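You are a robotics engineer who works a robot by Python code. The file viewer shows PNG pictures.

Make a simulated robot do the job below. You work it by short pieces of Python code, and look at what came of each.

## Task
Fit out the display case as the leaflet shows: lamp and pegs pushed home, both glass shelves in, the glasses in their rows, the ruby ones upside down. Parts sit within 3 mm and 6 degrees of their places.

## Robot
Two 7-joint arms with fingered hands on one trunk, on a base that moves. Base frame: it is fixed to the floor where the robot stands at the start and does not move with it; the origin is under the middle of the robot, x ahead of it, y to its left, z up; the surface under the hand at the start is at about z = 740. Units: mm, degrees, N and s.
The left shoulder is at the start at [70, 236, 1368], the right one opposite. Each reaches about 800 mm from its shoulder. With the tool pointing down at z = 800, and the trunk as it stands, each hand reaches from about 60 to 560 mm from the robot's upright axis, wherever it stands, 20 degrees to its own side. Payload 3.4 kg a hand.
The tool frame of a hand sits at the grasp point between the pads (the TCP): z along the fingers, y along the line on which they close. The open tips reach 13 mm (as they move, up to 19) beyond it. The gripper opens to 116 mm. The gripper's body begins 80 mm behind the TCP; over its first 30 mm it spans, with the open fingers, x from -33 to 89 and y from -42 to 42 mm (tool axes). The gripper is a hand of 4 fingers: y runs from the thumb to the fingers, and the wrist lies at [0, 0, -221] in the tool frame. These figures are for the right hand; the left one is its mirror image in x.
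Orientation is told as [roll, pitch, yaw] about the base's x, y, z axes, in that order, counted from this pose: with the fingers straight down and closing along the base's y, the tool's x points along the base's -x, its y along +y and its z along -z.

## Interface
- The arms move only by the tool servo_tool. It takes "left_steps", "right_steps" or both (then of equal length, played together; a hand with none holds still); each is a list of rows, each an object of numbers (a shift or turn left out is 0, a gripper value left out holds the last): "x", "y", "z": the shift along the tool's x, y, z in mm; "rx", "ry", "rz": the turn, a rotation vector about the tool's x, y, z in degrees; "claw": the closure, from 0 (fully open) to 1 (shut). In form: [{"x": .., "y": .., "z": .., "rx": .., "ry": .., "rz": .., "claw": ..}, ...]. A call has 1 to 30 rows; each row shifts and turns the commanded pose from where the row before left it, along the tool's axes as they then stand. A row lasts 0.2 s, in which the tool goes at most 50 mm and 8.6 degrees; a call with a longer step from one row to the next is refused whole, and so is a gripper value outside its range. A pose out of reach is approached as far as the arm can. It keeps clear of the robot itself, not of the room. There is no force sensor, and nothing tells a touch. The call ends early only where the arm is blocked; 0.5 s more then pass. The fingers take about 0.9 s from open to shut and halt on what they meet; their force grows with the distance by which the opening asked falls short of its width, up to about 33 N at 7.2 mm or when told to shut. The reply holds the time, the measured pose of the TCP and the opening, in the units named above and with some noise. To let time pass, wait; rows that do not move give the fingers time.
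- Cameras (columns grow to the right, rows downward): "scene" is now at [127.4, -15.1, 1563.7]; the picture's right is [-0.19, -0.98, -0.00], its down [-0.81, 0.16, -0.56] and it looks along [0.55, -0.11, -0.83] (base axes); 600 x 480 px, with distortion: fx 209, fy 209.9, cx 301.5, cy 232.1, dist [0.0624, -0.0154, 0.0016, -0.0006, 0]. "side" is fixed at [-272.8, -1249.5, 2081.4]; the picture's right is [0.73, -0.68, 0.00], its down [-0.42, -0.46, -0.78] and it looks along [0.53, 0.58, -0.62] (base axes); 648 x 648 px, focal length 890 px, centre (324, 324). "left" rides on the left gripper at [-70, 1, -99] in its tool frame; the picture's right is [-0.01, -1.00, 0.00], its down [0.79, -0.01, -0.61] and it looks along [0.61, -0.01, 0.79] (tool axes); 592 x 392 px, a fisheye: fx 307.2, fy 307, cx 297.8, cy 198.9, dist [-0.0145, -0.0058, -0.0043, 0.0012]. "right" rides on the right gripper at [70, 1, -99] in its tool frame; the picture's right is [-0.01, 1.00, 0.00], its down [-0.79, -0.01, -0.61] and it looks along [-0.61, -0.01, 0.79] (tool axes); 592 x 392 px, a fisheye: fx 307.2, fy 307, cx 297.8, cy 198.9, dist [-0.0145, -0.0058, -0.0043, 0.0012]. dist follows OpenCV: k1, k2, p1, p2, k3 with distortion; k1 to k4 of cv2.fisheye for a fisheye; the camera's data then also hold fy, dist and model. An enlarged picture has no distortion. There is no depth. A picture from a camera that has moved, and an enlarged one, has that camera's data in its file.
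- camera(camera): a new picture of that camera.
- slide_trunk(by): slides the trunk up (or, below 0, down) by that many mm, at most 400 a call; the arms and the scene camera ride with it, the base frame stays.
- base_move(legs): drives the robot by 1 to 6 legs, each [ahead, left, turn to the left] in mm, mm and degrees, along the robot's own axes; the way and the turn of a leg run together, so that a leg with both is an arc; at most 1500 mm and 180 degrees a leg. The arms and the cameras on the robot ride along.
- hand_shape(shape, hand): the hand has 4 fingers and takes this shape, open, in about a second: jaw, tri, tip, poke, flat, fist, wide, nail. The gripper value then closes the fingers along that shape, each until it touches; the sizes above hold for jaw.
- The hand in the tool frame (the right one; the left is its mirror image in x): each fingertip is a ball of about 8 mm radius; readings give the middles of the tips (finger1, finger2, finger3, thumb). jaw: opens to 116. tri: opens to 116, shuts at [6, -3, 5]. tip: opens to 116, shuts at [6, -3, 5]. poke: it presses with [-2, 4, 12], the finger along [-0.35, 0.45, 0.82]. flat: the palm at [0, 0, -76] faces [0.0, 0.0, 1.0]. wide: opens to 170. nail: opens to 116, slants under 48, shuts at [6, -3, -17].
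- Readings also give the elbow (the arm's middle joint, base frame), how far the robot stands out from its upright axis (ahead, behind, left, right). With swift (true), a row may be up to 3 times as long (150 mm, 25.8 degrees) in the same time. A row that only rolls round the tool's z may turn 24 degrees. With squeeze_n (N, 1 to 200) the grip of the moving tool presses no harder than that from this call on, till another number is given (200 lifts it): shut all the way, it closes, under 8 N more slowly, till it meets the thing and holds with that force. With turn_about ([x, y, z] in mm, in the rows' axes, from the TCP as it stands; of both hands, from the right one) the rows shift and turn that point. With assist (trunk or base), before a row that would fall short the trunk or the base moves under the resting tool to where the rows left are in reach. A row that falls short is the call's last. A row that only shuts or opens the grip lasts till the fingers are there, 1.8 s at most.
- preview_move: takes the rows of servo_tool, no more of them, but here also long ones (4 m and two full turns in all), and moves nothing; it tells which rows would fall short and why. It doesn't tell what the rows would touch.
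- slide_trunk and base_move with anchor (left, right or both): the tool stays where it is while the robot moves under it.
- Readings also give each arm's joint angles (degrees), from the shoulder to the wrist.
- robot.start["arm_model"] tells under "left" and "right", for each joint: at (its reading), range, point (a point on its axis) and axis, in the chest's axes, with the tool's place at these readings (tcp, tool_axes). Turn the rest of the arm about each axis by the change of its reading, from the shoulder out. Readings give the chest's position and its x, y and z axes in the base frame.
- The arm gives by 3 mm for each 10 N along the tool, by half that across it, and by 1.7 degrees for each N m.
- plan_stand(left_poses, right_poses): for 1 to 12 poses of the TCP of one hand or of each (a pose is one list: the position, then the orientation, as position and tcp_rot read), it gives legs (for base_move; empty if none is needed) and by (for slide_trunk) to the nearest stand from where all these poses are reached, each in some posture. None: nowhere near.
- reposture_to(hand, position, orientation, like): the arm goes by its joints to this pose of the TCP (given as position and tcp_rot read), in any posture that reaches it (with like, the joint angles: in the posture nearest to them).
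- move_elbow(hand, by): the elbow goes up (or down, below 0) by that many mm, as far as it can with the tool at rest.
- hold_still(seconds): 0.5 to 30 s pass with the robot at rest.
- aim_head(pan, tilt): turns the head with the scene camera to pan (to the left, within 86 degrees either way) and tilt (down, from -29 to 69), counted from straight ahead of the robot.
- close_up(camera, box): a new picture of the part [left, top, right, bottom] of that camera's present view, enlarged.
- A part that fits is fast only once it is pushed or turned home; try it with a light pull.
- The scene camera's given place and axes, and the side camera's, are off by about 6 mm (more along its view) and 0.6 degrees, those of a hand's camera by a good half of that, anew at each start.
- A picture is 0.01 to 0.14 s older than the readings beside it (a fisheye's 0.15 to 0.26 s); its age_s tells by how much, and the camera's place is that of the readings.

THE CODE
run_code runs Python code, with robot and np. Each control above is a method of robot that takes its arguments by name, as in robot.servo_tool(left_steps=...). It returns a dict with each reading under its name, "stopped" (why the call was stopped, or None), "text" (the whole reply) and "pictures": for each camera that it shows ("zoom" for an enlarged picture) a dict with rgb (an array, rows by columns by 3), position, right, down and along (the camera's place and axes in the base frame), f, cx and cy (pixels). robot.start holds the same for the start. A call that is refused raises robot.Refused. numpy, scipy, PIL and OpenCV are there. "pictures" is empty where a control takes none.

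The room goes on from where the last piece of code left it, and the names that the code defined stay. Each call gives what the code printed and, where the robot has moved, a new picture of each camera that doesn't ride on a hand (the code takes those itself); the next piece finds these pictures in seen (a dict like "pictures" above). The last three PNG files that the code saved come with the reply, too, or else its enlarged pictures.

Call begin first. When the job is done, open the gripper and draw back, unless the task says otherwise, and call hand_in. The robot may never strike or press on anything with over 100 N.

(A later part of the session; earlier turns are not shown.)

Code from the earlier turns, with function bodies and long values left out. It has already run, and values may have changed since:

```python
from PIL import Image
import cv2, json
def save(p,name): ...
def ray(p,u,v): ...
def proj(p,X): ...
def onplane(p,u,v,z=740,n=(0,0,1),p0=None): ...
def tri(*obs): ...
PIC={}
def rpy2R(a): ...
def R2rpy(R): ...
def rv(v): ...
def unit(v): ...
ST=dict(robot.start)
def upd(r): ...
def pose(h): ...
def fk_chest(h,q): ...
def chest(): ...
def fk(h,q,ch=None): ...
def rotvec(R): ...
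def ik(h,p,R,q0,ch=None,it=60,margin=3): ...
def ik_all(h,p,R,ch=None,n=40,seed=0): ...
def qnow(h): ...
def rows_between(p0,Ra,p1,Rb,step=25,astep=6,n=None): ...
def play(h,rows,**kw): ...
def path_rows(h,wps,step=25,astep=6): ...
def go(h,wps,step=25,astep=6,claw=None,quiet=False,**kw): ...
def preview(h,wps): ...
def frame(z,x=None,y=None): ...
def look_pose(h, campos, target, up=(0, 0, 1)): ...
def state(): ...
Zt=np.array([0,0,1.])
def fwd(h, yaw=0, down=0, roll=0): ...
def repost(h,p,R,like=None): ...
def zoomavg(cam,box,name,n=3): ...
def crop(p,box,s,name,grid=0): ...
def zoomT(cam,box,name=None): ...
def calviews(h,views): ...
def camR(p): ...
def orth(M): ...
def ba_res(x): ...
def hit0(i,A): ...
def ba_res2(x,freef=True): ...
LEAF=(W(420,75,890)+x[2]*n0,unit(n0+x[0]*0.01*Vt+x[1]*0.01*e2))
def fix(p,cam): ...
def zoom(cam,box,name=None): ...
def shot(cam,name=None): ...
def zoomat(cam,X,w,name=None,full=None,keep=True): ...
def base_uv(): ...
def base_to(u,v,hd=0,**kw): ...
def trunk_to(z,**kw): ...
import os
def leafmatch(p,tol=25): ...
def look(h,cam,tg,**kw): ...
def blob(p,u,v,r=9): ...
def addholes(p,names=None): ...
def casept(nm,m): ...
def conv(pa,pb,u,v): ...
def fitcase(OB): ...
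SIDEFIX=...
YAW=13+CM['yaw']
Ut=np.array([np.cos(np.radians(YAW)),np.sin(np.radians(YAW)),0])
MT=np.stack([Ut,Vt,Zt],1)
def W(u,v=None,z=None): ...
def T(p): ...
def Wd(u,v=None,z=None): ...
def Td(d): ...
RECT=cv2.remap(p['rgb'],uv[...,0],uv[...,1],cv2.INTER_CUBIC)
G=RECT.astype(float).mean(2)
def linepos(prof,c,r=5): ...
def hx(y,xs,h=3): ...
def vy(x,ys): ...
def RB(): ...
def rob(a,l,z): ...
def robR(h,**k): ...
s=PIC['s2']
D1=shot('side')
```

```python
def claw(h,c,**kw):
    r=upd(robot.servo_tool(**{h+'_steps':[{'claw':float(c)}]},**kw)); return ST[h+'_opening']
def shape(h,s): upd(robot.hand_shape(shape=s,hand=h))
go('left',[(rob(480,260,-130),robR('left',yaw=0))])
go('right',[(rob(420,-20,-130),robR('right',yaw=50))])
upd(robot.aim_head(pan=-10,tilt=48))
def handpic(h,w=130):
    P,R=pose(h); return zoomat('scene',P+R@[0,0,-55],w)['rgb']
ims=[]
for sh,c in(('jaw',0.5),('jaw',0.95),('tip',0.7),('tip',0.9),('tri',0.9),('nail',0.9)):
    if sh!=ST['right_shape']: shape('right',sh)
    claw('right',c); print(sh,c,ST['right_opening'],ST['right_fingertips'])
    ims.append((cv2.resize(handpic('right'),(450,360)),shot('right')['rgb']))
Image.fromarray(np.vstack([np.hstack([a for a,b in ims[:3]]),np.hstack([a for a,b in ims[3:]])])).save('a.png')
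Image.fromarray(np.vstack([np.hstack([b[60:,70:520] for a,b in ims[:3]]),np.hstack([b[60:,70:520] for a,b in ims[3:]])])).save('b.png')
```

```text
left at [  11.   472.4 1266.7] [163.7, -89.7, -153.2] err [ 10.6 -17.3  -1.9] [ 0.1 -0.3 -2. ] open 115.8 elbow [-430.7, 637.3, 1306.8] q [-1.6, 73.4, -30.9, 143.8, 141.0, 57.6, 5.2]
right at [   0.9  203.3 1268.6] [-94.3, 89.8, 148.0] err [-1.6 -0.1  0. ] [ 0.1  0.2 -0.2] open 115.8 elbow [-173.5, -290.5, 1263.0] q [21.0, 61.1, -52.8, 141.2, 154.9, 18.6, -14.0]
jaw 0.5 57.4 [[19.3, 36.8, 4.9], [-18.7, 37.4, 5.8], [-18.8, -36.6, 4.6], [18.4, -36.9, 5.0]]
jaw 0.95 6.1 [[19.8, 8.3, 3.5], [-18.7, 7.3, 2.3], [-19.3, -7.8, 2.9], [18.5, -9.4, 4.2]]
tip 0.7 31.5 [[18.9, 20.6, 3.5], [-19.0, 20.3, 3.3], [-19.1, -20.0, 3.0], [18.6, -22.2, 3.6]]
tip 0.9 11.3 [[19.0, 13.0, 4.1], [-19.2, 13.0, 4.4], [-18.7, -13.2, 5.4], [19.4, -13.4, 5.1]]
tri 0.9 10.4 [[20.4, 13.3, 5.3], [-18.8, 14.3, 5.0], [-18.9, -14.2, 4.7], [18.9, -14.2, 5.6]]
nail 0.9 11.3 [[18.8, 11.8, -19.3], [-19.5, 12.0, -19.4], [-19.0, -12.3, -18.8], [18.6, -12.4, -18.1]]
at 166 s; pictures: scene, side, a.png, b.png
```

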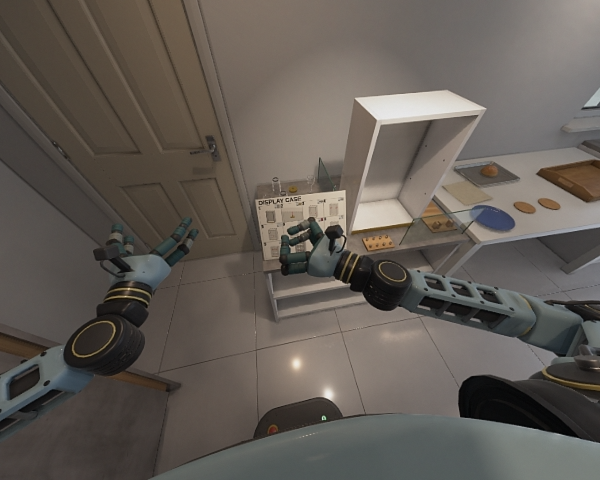

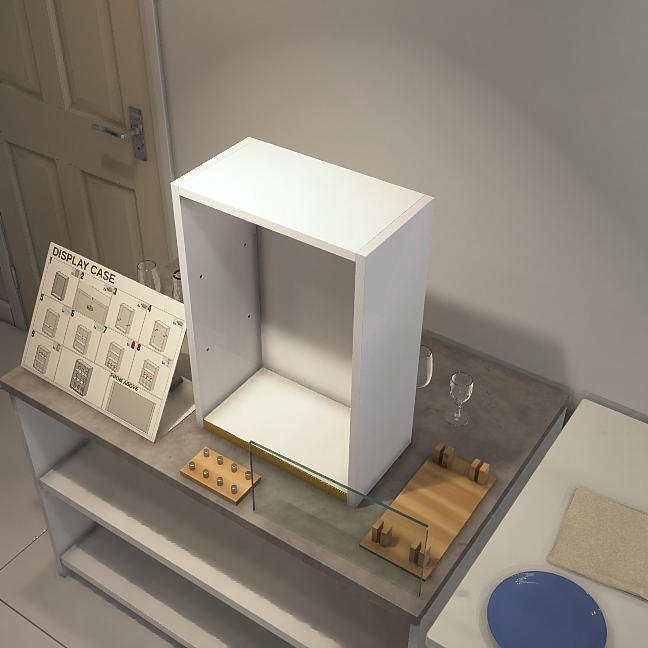

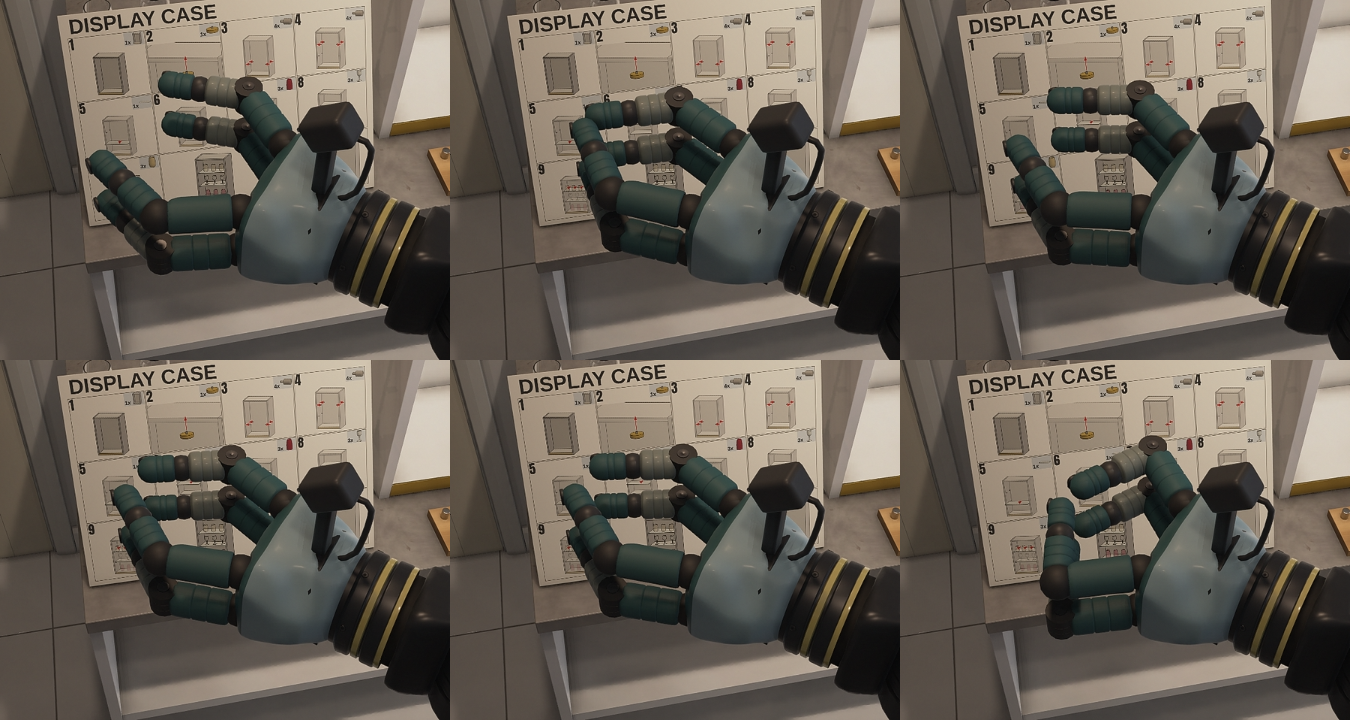

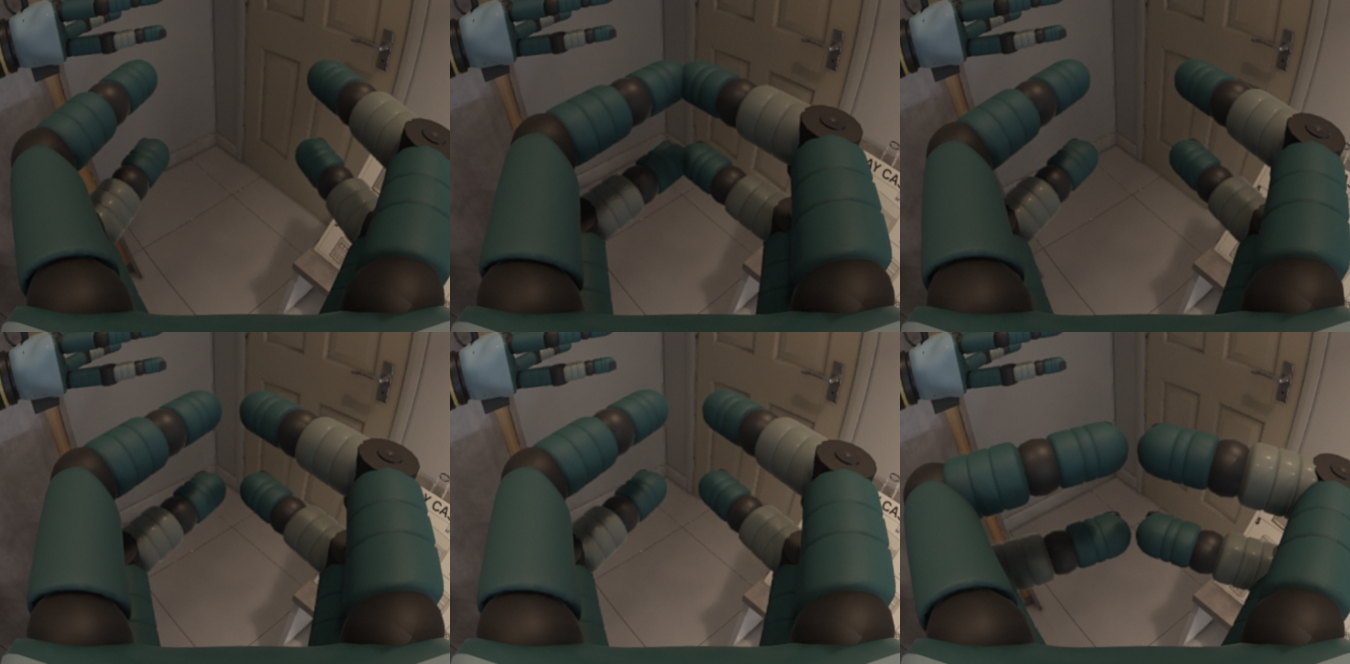

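```python
shape('right','jaw'); claw('right',0.9)
P,R=pose('right'); p=zoomat('scene',P+R@[0,0,-120],230,'h1')
from PIL import ImageDraw
def overlay(p,name,pts=(),lines=(),s=1.0,box=None,col=(0,255,0),circ=()):
    if box is None: box=(0,0,p['rgb'].shape[1],p['rgb'].shape[0])
    im=crop(p,box,s,None,grid=50 if s<3 else 10); d=ImageDraw.Draw(im)
    f=lambda X:((np.atleast_2d(proj(p,X))+.5-box[:2])*s)
    for X in pts:
        u,v=f(X)[0]; d.line([(u-4,v),(u+4,v)],fill=col); d.line([(u,v-4),(u,v+4)],fill=col)
    for Ls in lines: d.line([tuple(a) for a in f(np.array(Ls))],fill=col)
    if name: im.save(name+'.png')
    return im
overlay(p,'a',pts=[P+R@np.array(t) for t in ST['right_fingertips']]+[P+R@[0,0,-221],P+R@[70,0,-99]],s=1.8)
os.remove('h1.png'); print(ST['right_fingertips'])
```

```text
[[18.9, 13.4, 4.7], [-18.6, 12.8, 4.6], [-19.2, -14.2, 4.6], [19.2, -13.1, 5.1]]
at 169 s; pictures: scene, side, a.png
```

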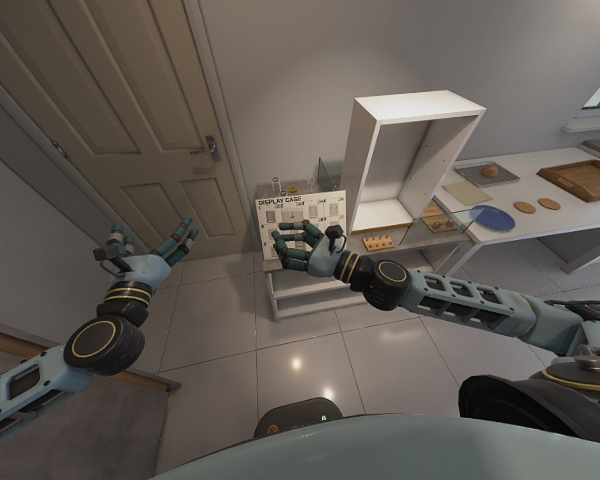

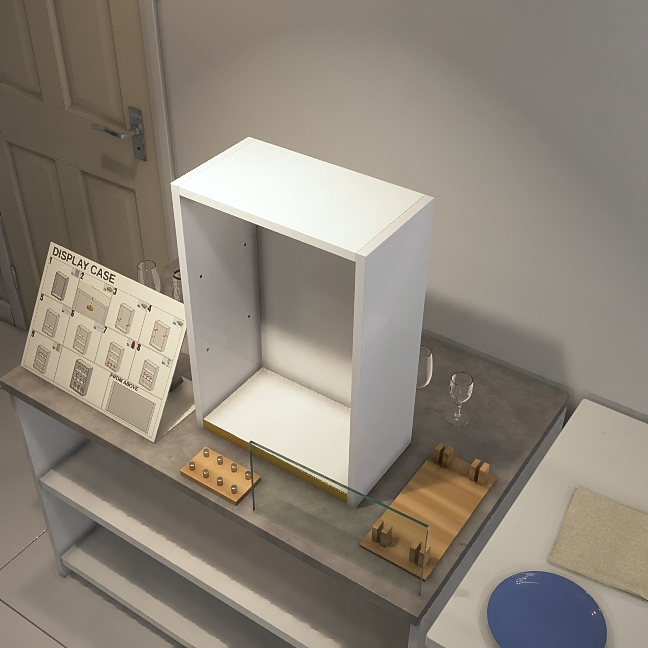

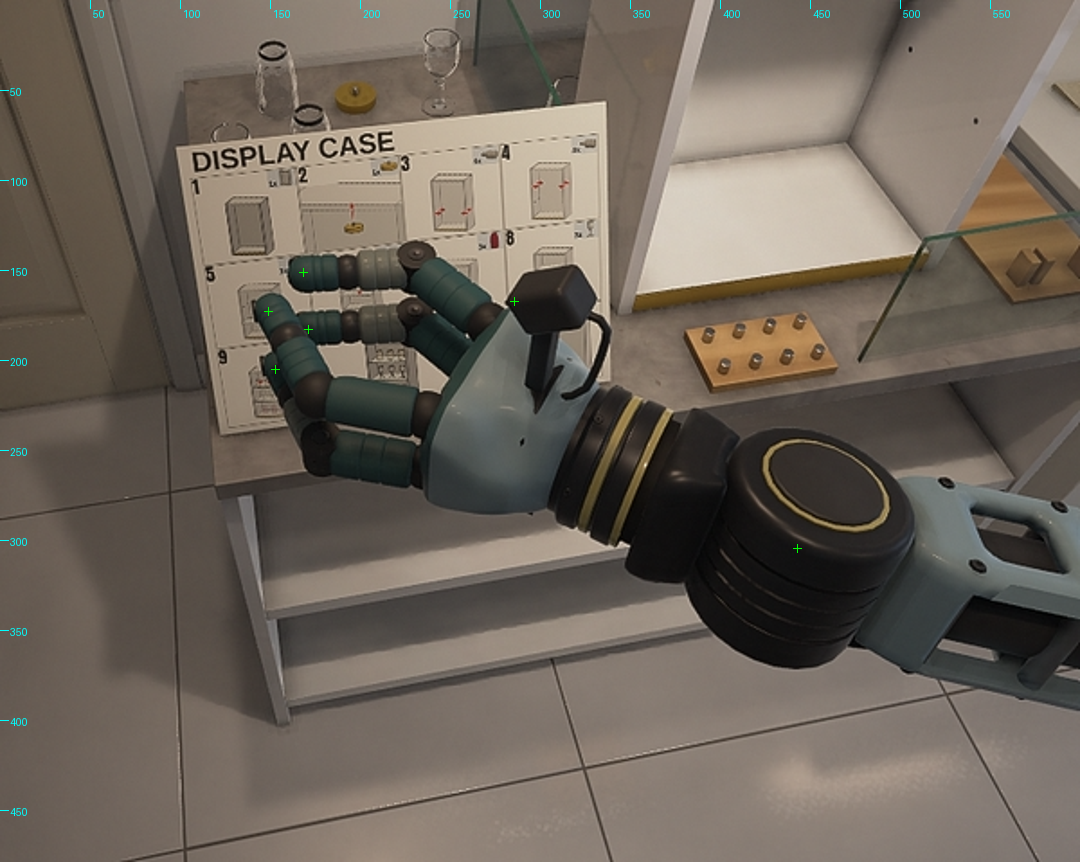

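```python
def tl(u,v,x): return R.T@(onplane(p,u/1.8,v/1.8,n=R[:,0],p0=P+R[:,0]*x)-P)
for nm,a in dict(kn_near=(315,395,19),base_near=(428,415,19),kn_far=(412,263,19),base_far=(487,322,19),dip=(290,340,19),prox_edge1=(370,378,19),prox_edge2=(365,430,19),dist_e1=(322,254,19),dist_e2=(322,291,19),mid_e1=(380,248,19),mid_e2=(380,290,19),camtop1=(510,283,85),camtop2=(578,265,85),camtop3=(590,300,85),camtop4=(530,315,85)).items(): print(nm,tl(*a))
dist=np.linalg.norm(P+R@[0,0,-221]-p['position']); print('wrist scale mm/px(1.8x)',dist/p['f']/1.8*((P+R@[0,0,-221]-p['position'])@p['along']/dist))
print(Td(fk('right',qnow('right'))[3][5]))
```

```text
kn_near [ 19.  -40.4 -36.4]
base_near [ 19.  -26.8 -79.7]
kn_far [ 19.   41.9 -34.5]
base_far [ 19.   27.3 -78.6]
dip [ 19.  -21.7 -12.2]
prox_edge1 [ 19.  -22.4 -51. ]
prox_edge2 [ 19.  -44.9 -62.1]
dist_e1 [19.  26.9  3.1]
dist_e2 [19.   8.  -8.9]
mid_e1 [ 19.   43.  -17.5]
mid_e2 [ 19.   20.9 -30.4]
camtop1 [ 85.   -6.2 -99. ]
camtop2 [  85.    13.3 -116. ]
camtop3 [  85.     0.  -125.9]
camtop4 [  85.   -16.2 -111. ]
wrist scale mm/px(1.8x) 0.37057474036292976
[-0.2  0.2 -1. ]
at 169 s; pictures: none, as the robot has not moved
```

```python
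lib='''
def knuckle(yt,zt=5.):
    b=np.array([27.,-80]); t=np.array([yt,zt]); d=np.linalg.norm(t-b); L1,L2=46.,49.; d=min(d,94.9)
    a=(L1**2-L2**2+d*d)/(2*d); hh=np.sqrt(max(L1**2-a*a,0)); e=(t-b)/np.linalg.norm(t-b)
    return b,b+e*a+np.array([e[1],-e[0]])*hh,t
def hand_spheres(h,op):
    S=[]; b,k,t=knuckle(op/2+8); sg=1 if h=='right' else -1
    for sx in(19,-19):
        for sy in(1,-1):
            for q,r,n in((b,12.5,'prox'),((2*b+k)/3,12.5,'prox'),((b+2*k)/3,12.5,'prox'),(k,13,'knuckle'),((2*k+t)/3,12,'dist'),((k+2*t)/3,10.5,'dist'),(t,8.5,'tip')): S.append((sx,sy*q[0],q[1],r,n))
    for sx in(12,-12):
        for sy in(20,0,-20): S.append((sx,sy,-101,23,'palm'))
    S+=[(0,0,-120,36,'palm'),(0,0,-145,34,'cuff'),(0,0,-175,42,'cuff'),(0,0,-221,49,'wrist'),(70*sg,1,-110,23,'cam'),(47*sg,0,-118,14,'cam'),(60*sg,22,-128,10,'cam')]
    return np.array([s[:3] for s in S],float),np.array([s[3] for s in S],float),[s[4] for s in S]
def arm_spheres(h,q,op,ch=None,tool=None):
    P,R,pts,axs=fk(h,q,ch)
    if tool is not None: P,R=tool
    c,r,n=hand_spheres(h,op); C=list(c@R.T+P); r=list(r); n=list(n)
    for t in np.linspace(0.15,0.85,6): C.append(pts[5]+(pts[3]-pts[5])*t); r.append(48+10*t); n.append('forearm')
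    C.append(pts[3]); r.append(72); n.append('elbow')
    for t in np.linspace(0.2,1,5): C.append(pts[3]+(pts[1]-pts[3])*t); r.append(60 if t<.9 else 75); n.append('upper')
    return T(np.array(C)),np.array(r),n
OBS={}
def box(nm,u0,u1,v0,v1,z0,z1): OBS[nm]=(np.array([u0+u1,v0+v1,z0+z1])/2.,np.abs([u1-u0,v1-v0,z1-z0])/2.,np.eye(3))
def cyl(nm,u,v,r,z0,z1): OBS[nm]=(np.array([u,v,(z0+z1)/2.]),np.array([r,r,(z1-z0)/2.]),None)
def sdist(C,o):
    c,hs,Rb=o
    if Rb is None: q=np.c_[np.linalg.norm(C[:,:2]-c[:2],axis=1)-hs[0],np.abs(C[:,2]-c[2])-hs[2]]
    else: q=np.abs((C-c)@Rb)-hs
    return np.linalg.norm(np.maximum(q,0),axis=1)+np.minimum(q.max(1),0)
HELD={'left':None,'right':None}
def clear_at(h,q,op,ch=None,tool=None,ignore=()):
    C,r,n=arm_spheres(h,q,op,ch,tool); out={}
    if HELD[h] is not None:
        P,R=tool if tool is not None else fk(h,q,ch)[:2]
        C=np.vstack([C,T(HELD[h][0]@R.T+P)]); r=np.r_[r,HELD[h][1]]; n=n+['HELD']*len(HELD[h][1])
    for nm,o in OBS.items():
        if nm in ignore: continue
        d=sdist(C,o)-r; i=d.argmin(); out[nm]=(d[i],n[i])
    return out
def fmt(cl,k=4,lim=80): return ', '.join('%s/%s %.0f'%(a,b[1],b[0]) for a,b in sorted(cl.items(),key=lambda t:t[1][0])[:k] if b[0]<lim)
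def simulate(h,wps,q0=None,op=None,ch=None,start=None,ignore=(),step=25,astep=6,verbose=True):
    q=qnow(h) if q0 is None else np.array(q0,float); op=ST[h+'_opening'] if op is None else op
    p,R=start if start is not None else (pose(h) if q0 is None else fk(h,q,ch)[:2]); worst=0; allc={}; res=[]
    for w in wps:
        p1=np.array(w[0],float) if w[0] is not None else p; R1=w[1] if len(w)>1 and w[1] is not None else R
        wv=rotvec(R.T@R1); n=max(1,int(np.ceil(np.linalg.norm(p1-p)/step)),int(np.ceil(np.linalg.norm(wv)/astep))); cl={}; em=0; dqm=0
        for i in range(1,n+1):
            pi=p+(p1-p)*i/n; Ri=R@rv(wv*i/n); qn,e=ik(h,pi,Ri,q,ch,it=25); em=max(em,e); dqm=max(dqm,np.abs(qn-q).max()); q=qn
            for k,v in clear_at(h,q,op,ch,(pi,Ri),ignore).items():
                if k not in cl or v[0]<cl[k][0]: cl[k]=v
        for k,v in cl.items():
            if k not in allc or v[0]<allc[k][0]: allc[k]=v
        worst=max(worst,em); p,R=p1,R1
        if verbose: print('  sim',T(p),'ikerr %.1f dq %.0f'%(em,dqm),q.round(0),'elb',T(fk(h,q,ch)[2][3]).round(0),'|',fmt(cl))
    return worst,min(v[0] for v in allc.values()),q,allc
def chest_at(u,v,hd,z):
    p=W(u,v,z); Rb=rv([0,0,YAW+hd]); return p+Rb@[3.5,0,0],Rb
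def now_clear():
    for h in('left','right'): print(h,fmt(clear_at(h,qnow(h),ST[h+'_opening'],tool=pose(h)),lim=200))
'''
exec(lib); open('lib4.py','w').write(lib)
def refix(p): 
    q=dict(p); q['position']=p['raw'][0]+SIDEFIX[:3]; q['right'],q['down'],q['along']=(rv(SIDEFIX[3:])@p['raw'][1]).T; return q
sd2=refix(PIC['sd2'])
print('shelfA TL',T(tri((PIC['cl1'],397,516),(PIC['cr1'],307,567),(p,513,132),(PIC['cs1'],334,341))[0]),tri((PIC['cl1'],397,516),(PIC['cr1'],307,567),(p,513,132),(PIC['cs1'],334,341))[1])
print('shelfA BL',T(onplane(p,478,200,z=742)),T(onplane(PIC['cs1'],333,447,z=742)))
print('shelfA TR',T(onplane(sd2,619,543,z=931)),T(onplane(PIC['r1'],405,139,z=931)))
for uv in((99,81),(337,57),(339,211),(122,242)): print('leaf',T(onplane(p,*uv,n=LEAF[1],p0=LEAF[0])))
print(T(LEAF[0]),Td(LEAF[1])*100)
print('stand',T(onplane(sd2,31,185,z=742)),T(onplane(sd2,58,235,z=742)))
print('pegs',T(tri((p,394,185),(sd2,87,361),(PIC['cs1'],223,407))[0]),T(tri((p,454,194),(sd2,154,448),(PIC['cs1'],295,431))[0]))
```

```text
shelfA TL [-110.8  -40.7  929.4] [1.2, 0.6, 1.7, 1.6]
shelfA BL [-113.5  -41.5  742. ] [-110.4  -43.4  742. ]
shelfA TR [-101.2 -397.9  931. ] [-105.8 -396.   931. ]
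leaf [  65.6  651.5 1006.1]
leaf [  56.1  235.3 1003.7]
leaf [-91.9 240.  747.6]
leaf [-84.4 658.  746.4]
[ -9.8 455.5 882.3] [-86.6   1.7  50.1]
stand [101.6 328.8 742. ] [ 63.4 262.3 742. ]
pegs [-61.9 119.2 767.5] [-104.7   12.4  765.9]
at 169 s; pictures: none, as the robot has not moved
```

```python
box('table',-140,562,-418,674,0,742); box('table2',-165,562,-2000,-445,0,800)
box('wall',565,700,-2000,1900,0,2500); box('handle',500,570,870,1020,960,1120); box('cabinet',-2000,-355,1280,1900,0,2500); box('wallL',-400,600,1850,1950,0,2500)
box('caseL',0,218,180.6,198.3,742,1325); box('caseR',0,218,-198.3,-180.6,742,1325); box('caseB',205.5,218,-198,198,742,1325); box('caseT',0,218,-198,198,1307,1325); box('caseF',0,218,-198,198,742,772.4)
n=Td(LEAF[1]); ex=unit(np.cross(Zt,n)); ey=np.cross(n,ex)
OBS['leaf']=(np.array([-14,447,876.])-n*1,np.array([4,213,155.]),np.stack([n,ex,ey],1)); box('leafstand',-20,105,255,640,742,900)
box('shelfA',-115,-98,-400,-39,742,931); box('pegboard',-122,-45,-10,140,742,770); box('rack',-70,210,-385,-225,742,790)
box('shelfB',180,550,200,240,742,933)
for nm,(u,v) in dict(amberA=(320,615),ruby1=(325,510),ruby2=(465,548),wine1=(425,325),ruby3=(250,330),amberB=(330,180),amberC=(392,-124),wine2=(333,-248)).items(): cyl(nm,u,v,45,742,865)
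claw('right',0)
for h in('left','right'):
    sg=1 if h=='left' else -1
    p_=rob(540,sg*200,-230); R_=robR(h,yaw=-sg*15,down=0)
    sols=ik_all(h,p_,R_,n=30)
    for q in sorted(sols,key=lambda q:q[1])[::2]: print(h,q)
```

```text
left [ -11.7  -20.    14.3  118.  -120.3   38.1 -162.4]
left [ -11.7  -20.    14.3  118.  -120.3   38.1 -162.4]
left [-11.7 -20.   14.3 118.   59.7 -38.1  17.6]
left [ -14.8   -0.1    3.5  118.  -124.2   22.4 -142.9]
left [ -14.3   19.1   -6.4  118.  -160.4   10.6  -92.6]
left [-12.9  27.8 -11.4 118.  -19.2 -10.5 132.6]
left [-10.3  36.3 -17.2 118.  135.9  14.9 -16.2]
left [ -9.5  38.3 -18.8 118.  -47.6 -16.3 169. ]
left [   0.    52.   -33.3  118.1  -58.6  -27.7 -168.7]
left [  91.1   56.5 -139.3  118.1  -50.7  -65.9 -133.3]
left [ 21.9  63.2 -60.  118.1 120.6  40.3  24.8]
right [ -11.2  -20.    15.5  117.9 -119.5   39.2 -162.8]
right [ -11.2  -20.    15.5  117.9 -119.6   39.1 -162.7]
right [-11.2 -20.   15.4 117.8  60.5 -39.1  17.2]
right [ -14.8    0.2    4.4  117.9 -122.4   22.9 -144. ]
right [ -14.5   20.4   -6.1  117.9 -160.1   10.   -91.4]
right [-13.1  28.6 -10.8 117.9 160.9   9.9 -46.5]
right [-10.9  36.5 -16.2 117.9 135.9  14.  -15.6]
right [-10.2  38.3 -17.5 117.9 -47.4 -15.1 169. ]
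right [  -1.1   52.3  -31.8  117.9  -59.5  -26.7 -167.4]
right [  91.5   57.3 -139.9  117.8  -51.6  -65.3 -132.4]
right [ 21.2  64.  -59.4 117.9 119.6  39.8  26.3]
at 170 s; pictures: scene, side
```

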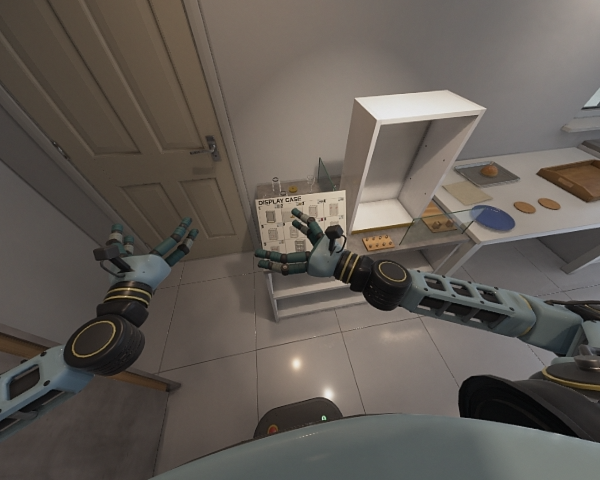

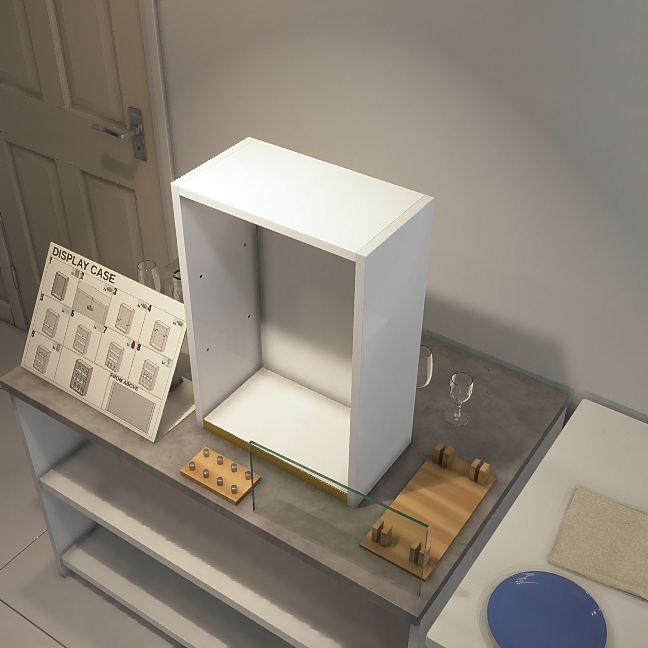

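```python
def travel_pose(h):
    sg=1 if h=='left' else -1
    return rob(560,sg*130,-225),robR(h,yaw=sg*8,down=0)
for h in('left','right'):
    p_,R_=travel_pose(h); q,e=ik(h,p_,R_,[-5,12,-25,115,100,28,5]); print(q,e,fk_chest(h,q)[2][3])
    repost(h,p_,R_,q)
state(); now_clear()
```

```text
[ -2.7   4.7 -28.9 109.4 111.1  40.2 -23.2] 0.002177490015892811 [  79.4  245.5 -274.4]
left None [-259.7  724.4 1173.1] err [-0.8 -1.2 -0.2] [ 0.  -0.2  0. ] elbow [-631.5  958.5 1182.8] [25.6, 32.2, -63.1, 110.3, 127.8, 71.4, -2.6]
[ -3.1   5.5 -28.4 110.  111.8  39.9 -23.2] 0.002102368452728531 [  77.9 -248.3 -274. ]
right None [-259.   465.9 1173. ] err [0.1 0.6 0.2] [-0.2 -0.1 -0.1] elbow [-741.4  348.5 1123.2] [-3.3, 6.0, -28.8, 110.5, 111.4, 40.3, -22.9]
t 174.1; robot x, y, heading [-411.9, 132.0, 12.5]; chest position [-412.0, 134.9, 1398.0]; trunk travel left (down, up) [-905.0, 35.0]; stands out [585.0, 263.0, 431.0, 314.0]; head pan, tilt [-10.1, 48.0]; 
left [106.2, 379.4, 1172.7] [-120.9, -89.8, 141.5] 115.8 jaw elbow [-309.5, 525.0, 1181.9] [25.6, 32.3, -63.2, 110.2, 127.7, 71.3, -2.4]
right [163.1, 126.9, 1173.0] [112.6, 89.8, -63.0] 115.2 jaw elbow [-281.9, -93.3, 1123.2] [-3.3, 6.0, -28.8, 110.5, 111.4, 40.3, -22.9]
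left 
right
at 174 s; pictures: scene, side
```

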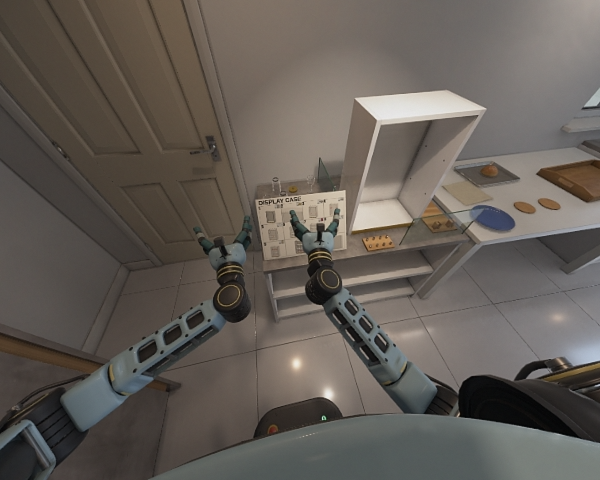

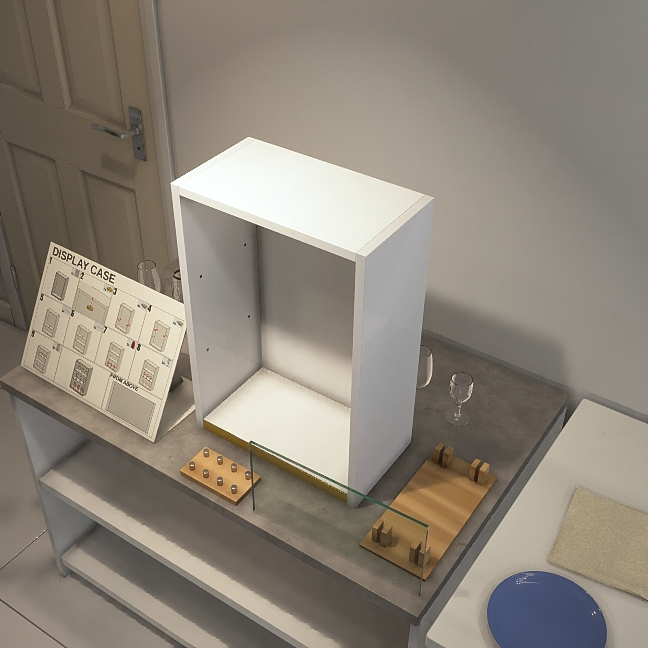

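```python
r=upd(robot.move_elbow(hand='left',by=-58)); print(r['stopped']); state()
base_to(-750,750,-68)
upd(robot.aim_head(pan=70,tilt=55)); s=shot('scene','s3'); state(); now_clear()
```

```text
None
t 175.4; robot x, y, heading [-411.9, 132.0, 12.5]; chest position [-412.3, 134.9, 1397.8]; trunk travel left (down, up) [-905.0, 35.0]; stands out [585.0, 263.0, 353.0, 314.0]; head pan, tilt [-10.1, 48.0]; 
left [106.4, 379.1, 1172.8] [-83.9, -89.9, 104.5] 115.8 jaw elbow [-371.0, 432.8, 1130.6] [2.8, 14.3, -36.9, 110.1, 114.9, 49.7, -17.5]
right [163.1, 127.1, 1173.0] [101.9, 89.8, -73.6] 115.2 jaw elbow [-283.7, -94.3, 1125.9] [-3.3, 6.0, -28.8, 110.5, 111.5, 40.4, -23.0]
base None [-750.4  754.4  -68.6]
t 181.9; robot x, y, heading [-379.4, 300.8, -55.9]; chest position [-377.9, 295.3, 1399.1]; trunk travel left (down, up) [-905.0, 35.0]; stands out [585.0, 263.0, 353.0, 314.0]; head pan, tilt [70.0, 55.1]; 
left [41.5, -94.4, 1173.0] [-124.0, -89.8, 76.5] 115.8 jaw elbow [-82.0, 369.5, 1132.3] [2.8, 14.3, -36.9, 110.1, 114.8, 49.8, -17.4]
right [-171.1, -240.7, 1172.7] [-18.1, 89.9, 98.4] 115.2 jaw elbow [-540.4, 90.4, 1124.1] [-3.3, 5.9, -28.8, 110.5, 111.7, 40.4, -23.1]
left 
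right
at 182 s; pictures: scene, side, s3.png
```

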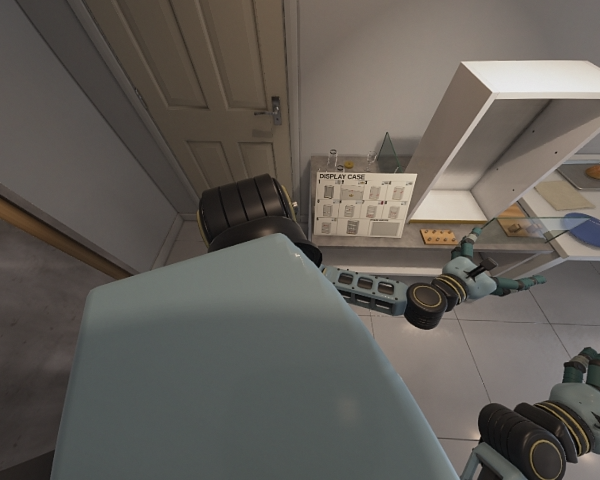

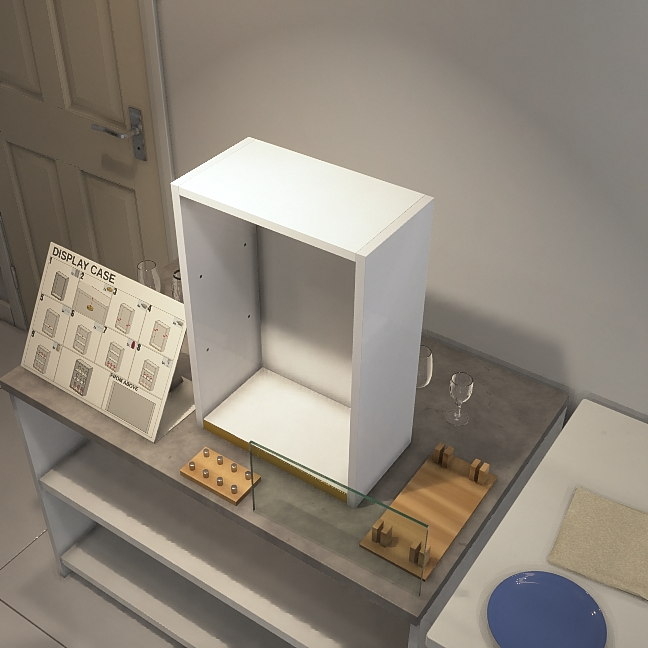

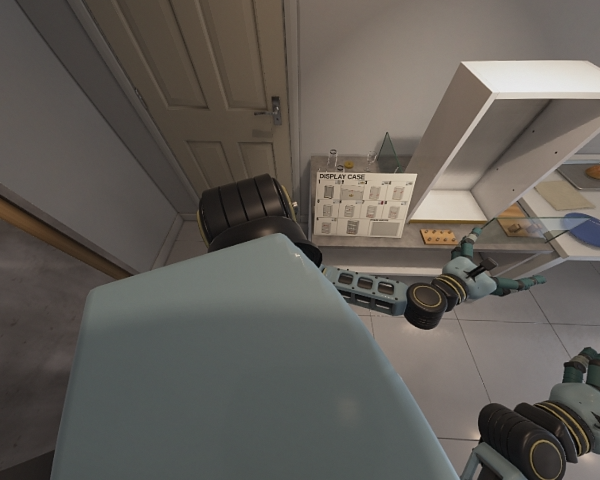

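```python
BASEC=np.array([[a,b] for a in(-163,0,163) for b in(-135,0,135)],float)
def base_check(path):
    u,v,hd=base_uv(); cz=ST['chest position'][2]; out={}
    for (u1,v1,h1) in path:
        seq=[(u+(u1-u)*t,v+(v1-v)*t,hd) for t in np.linspace(0,1,15)]+[(u1,v1,hd+(h1-hd)*t) for t in np.linspace(0,1,10)]
        for a,b,c in seq:
            ch=chest_at(a,b,c,cz)
            for h in('left','right'):
                for k,val in clear_at(h,qnow(h),ST[h+'_opening'],ch).items():
                    if k not in out or val[0]<out[k][0]: out[k]=(val[0],h[0]+val[1])
            B=np.c_[BASEC@rv([0,0,c])[:2,:2].T+[a,b],np.full(9,200.)]
            for k in('table','table2','cabinet','wall'):
                d=sdist(B,OBS[k]).min()-100
                if k not in out or d<out[k][0]: out[k]=(d,'BASE')
        u,v,hd=u1,v1,h1
    print('base path:',fmt(out,6,150)); return min(v[0] for v in out.values())
def drive(path,minc=25):
    if base_check(path)<minc: raise RuntimeError('too tight')
    for w in path:
        r=base_to(*w)
        if r and r['stopped']: raise RuntimeError(r['stopped'])
drive([(-480,880,-68),(-240,985,-68),(0,1060,-68)])
upd(robot.aim_head(pan=10,tilt=45)); s=shot('scene','s4'); state(); now_clear()
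```

```text
base path: table/BASE 53, cabinet/BASE 54, leaf/rcuff 123, handle/lelbow 128
base None [-480.9  877.8  -68.5]
base None [-237.3  984.2  -68.6]
base None [  -2.2 1064.7  -67.6]
t 191.1; robot x, y, heading [282.5, 767.2, -55.0]; chest position [284.3, 762.1, 1397.3]; trunk travel left (down, up) [-905.0, 35.0]; stands out [585.0, 263.0, 353.0, 314.0]; head pan, tilt [10.1, 45.0]; 
left [706.3, 374.8, 1172.4] [-123.6, -89.9, 76.3] 115.8 jaw elbow [580.1, 841.5, 1132.8] [2.8, 14.3, -36.9, 110.1, 114.8, 49.8, -17.4]
right [493.5, 226.9, 1173.3] [-17.8, 90.0, 98.9] 115.2 jaw elbow [122.2, 555.8, 1122.6] [-3.3, 5.9, -28.8, 110.5, 111.7, 40.4, -23.1]
left handle/elbow 131, wall/tip 172
right leaf/cuff 121
at 191 s; pictures: scene, side, s4.png
```

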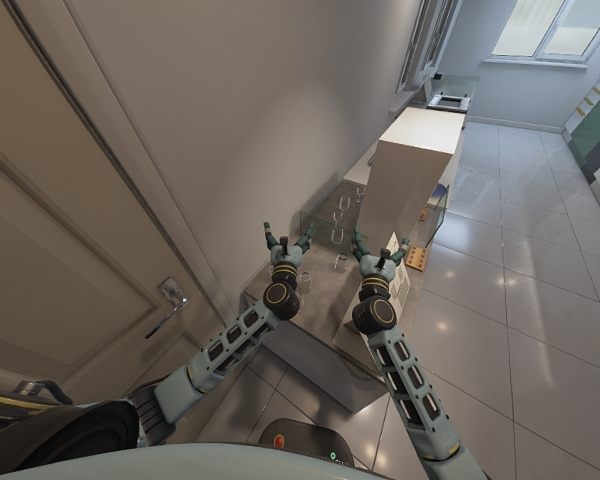

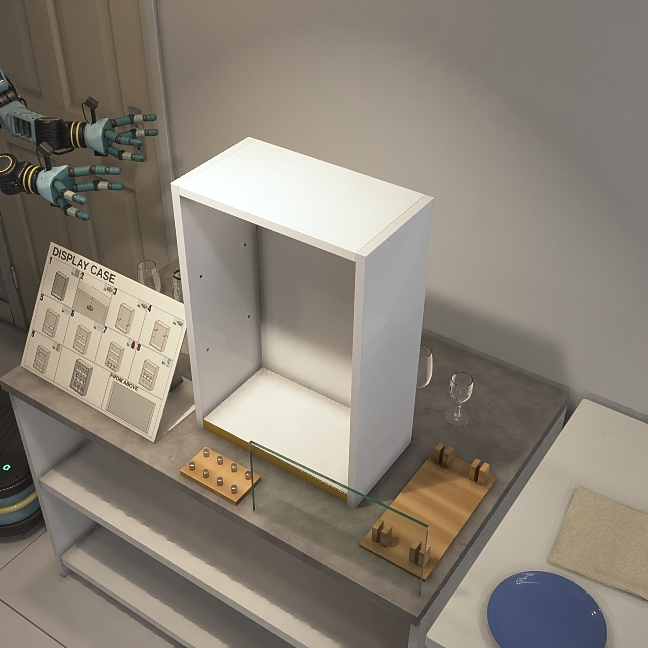

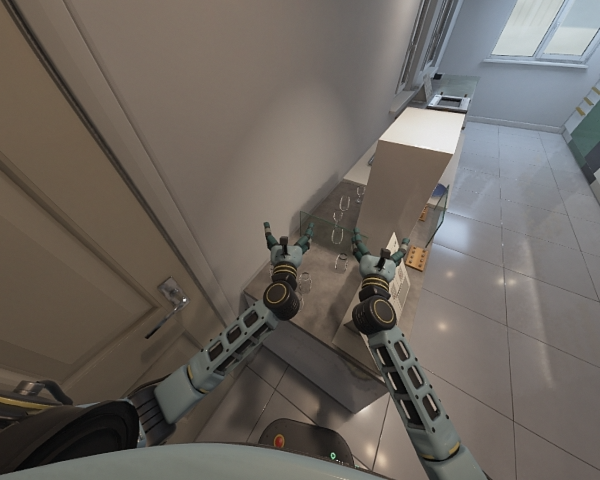

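```python
zoom('scene',[285,175,385,275],'b1')
shot('left','b2')
zoom('left',[200,40,420,260],'b3')
```

```text
at 191 s; pictures: b1.png, b2.png, b3.png
```

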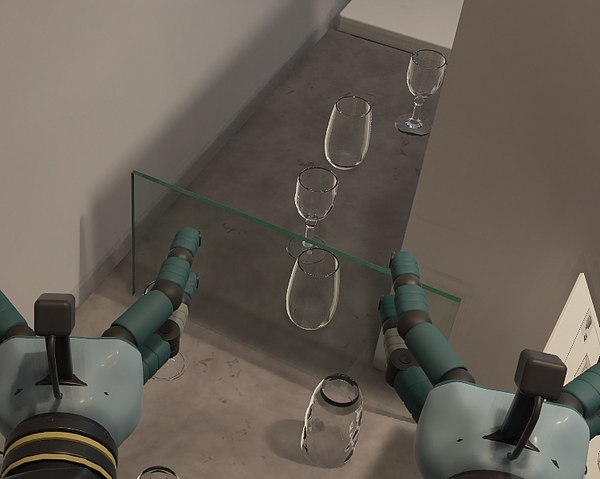

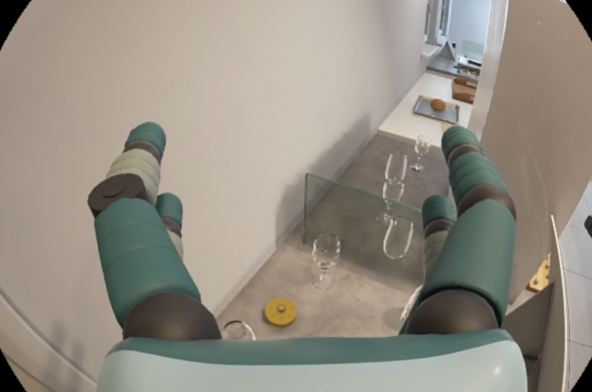

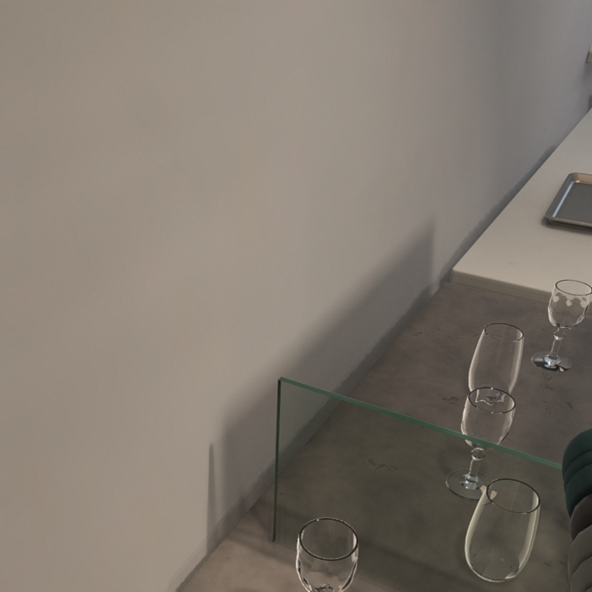

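```python
lib='''
def sgo(h,wps,minc=20,ignore=(),step=25,astep=6,chunk=8,claw=None,op=None,verbose=False,maxerr=2.0,**kw):
    e,c,q,cl=simulate(h,wps,ignore=ignore,op=op,verbose=verbose)
    if e>maxerr or c<minc:
        if not verbose: simulate(h,wps,ignore=ignore,op=op)
        raise RuntimeError('refused: ikerr %.1f clear %s'%(e,fmt(cl)))
    rows,pe,Re=path_rows(h,wps,step,astep)
    if claw is not None: rows[0]['claw']=claw
    p,R=pose(h); poses=[]
    for r in rows:
        p=p+R@[r['x'],r['y'],r['z']]; R=R@rv([r['rx'],r['ry'],r['rz']]); poses.append((p,R))
    i=0; mc={}
    while i<len(rows):
        j=min(len(rows),i+chunk)
        if len(rows)-j<3 and len(rows)-i<=30: j=len(rows)
        r=upd(robot.servo_tool(**{h+'_steps':rows[i:j]},**kw)); P,Rm=pose(h)
        ep=np.linalg.norm(P-poses[j-1][0]); er=np.linalg.norm(rotvec(Rm@poses[j-1][1].T))
        if r['stopped'] or ep>9 or er>3:
            print(r['text'].split('\\nt: ')[0][:400] if not r['text'].startswith('t:') else '', T(P),ST[h+'_joint angles']); raise RuntimeError('off path %s ep %.1f er %.1f'%(r['stopped'],ep,er))
        i=j
        if i<len(rows):
            e,c,q,cl2=simulate(h,poses[i:],ignore=ignore,op=op,verbose=False)
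            if c<minc-5: print(T(P),ST[h+'_joint angles']); raise RuntimeError('halted: clear %s'%fmt(cl2))
    cl=clear_at(h,qnow(h),ST[h+'_opening'],tool=pose(h),ignore=ignore)
    print(h,'at',T(P),'err',Td(P-pe),Td(rotvec(Rm@Re.T)),'op',ST[h+'_opening'],'elb',T(ST[h+'_elbow']).round(0),'q',qnow(h).round(0),'|',fmt(cl,3,60))
    return r
'''
exec(lib); open('lib5.py','w').write(lib)
cyl('wine3',360,40,45,742,865)
sgo('right',[(W(-130,480,1180),fwd('right',yaw=-85))])
sgo('left',[(W(130,540,1190),fwd('left',yaw=-100))])
zoom('scene',[235,215,365,335],'b4')
```

```text
right at [-129.2  479.4 1180.1] err [ 0.8 -0.6  0.1] [ 0.3 -0.  -0.2] op 115.2 elb [-333.  945. 1166.] q [-26.  25.  -2. 128. 124.  36. -15.] | 
left at [ 129.7  540.4 1189.3] err [-0.3  0.4 -0.7] [ 0.2 -0.3  0.1] op 115.8 elb [ 331. 1016. 1149.] q [ 18.  17. -53. 106. 140.  28. -29.] |
at 197 s; pictures: scene, side, b4.png
```

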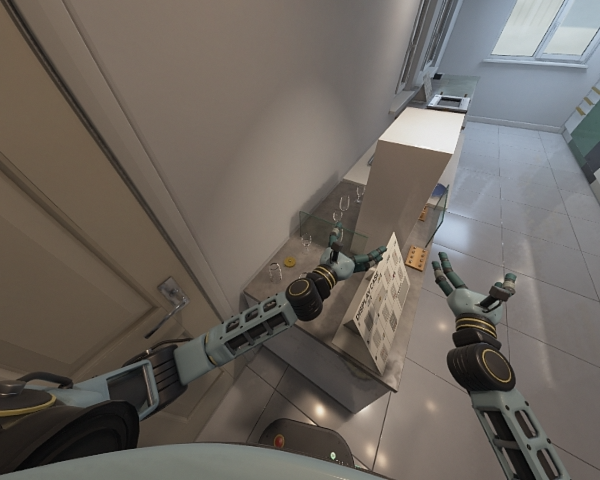

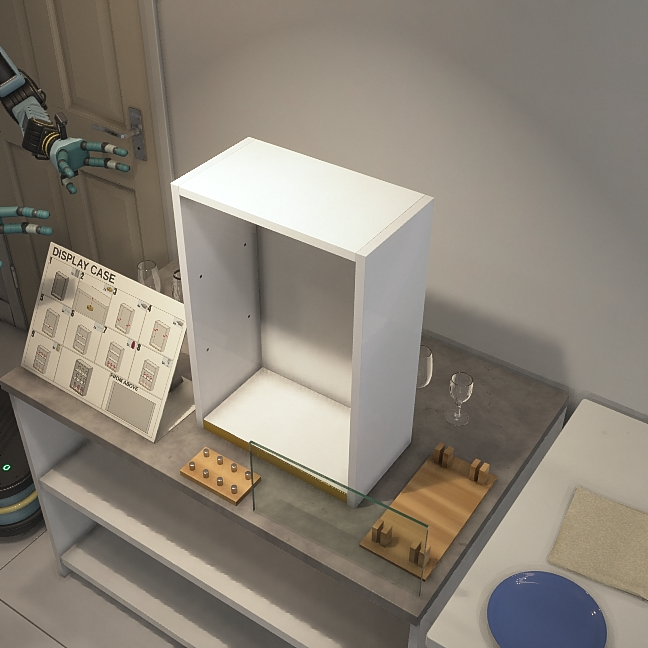

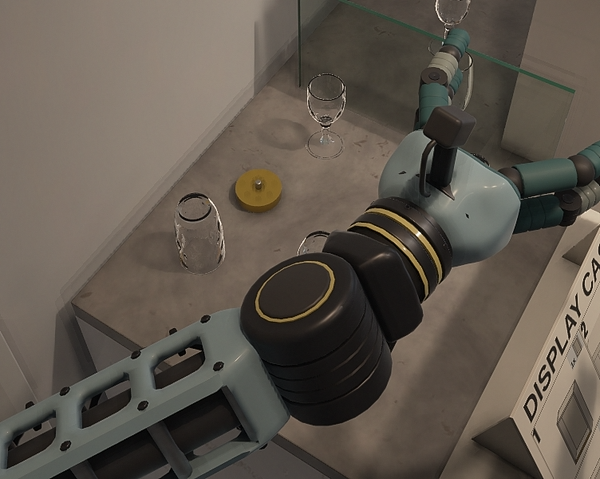

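```python
sgo('left',[(W(300,560,1090),fwd('left',yaw=-72,down=15))],verbose=True)
zoom('left',[150,60,450,340],'b5')
sgo('left',[(W(230,480,1060),fwd('left',yaw=-50,down=15))],verbose=True)
zoom('left',[150,60,450,340],'b6')
```

```text
sim [ 300.  560. 1090.] ikerr 0.0 dq 2 [ 10.  20. -42. 102. 140.  44. -25.] elb [ 336. 1051. 1143.] | 
left at [ 300.6  559.  1090.9] err [ 0.6 -1.   0.9] [-0.1  0.2 -0.1] op 115.8 elb [ 340. 1050. 1144.] q [ 10.  20. -42. 102. 140.  45. -25.] | 
  sim [ 230.  480. 1060.] ikerr 0.0 dq 15 [ 29. -17. -44.  51. 112.  62.   0.] elb [ 205.  919. 1184.] | leaf/wrist 60
left at [ 230.3  479.5 1059.9] err [ 0.3 -0.5 -0.1] [-0.2 -0.2  0.1] op 115.8 elb [ 228.  913. 1188.] q [ 33. -12. -56.  53. 124.  68.   3.] | leaf/wrist 59
at 201 s; pictures: scene, side, b5.png, b6.png
```

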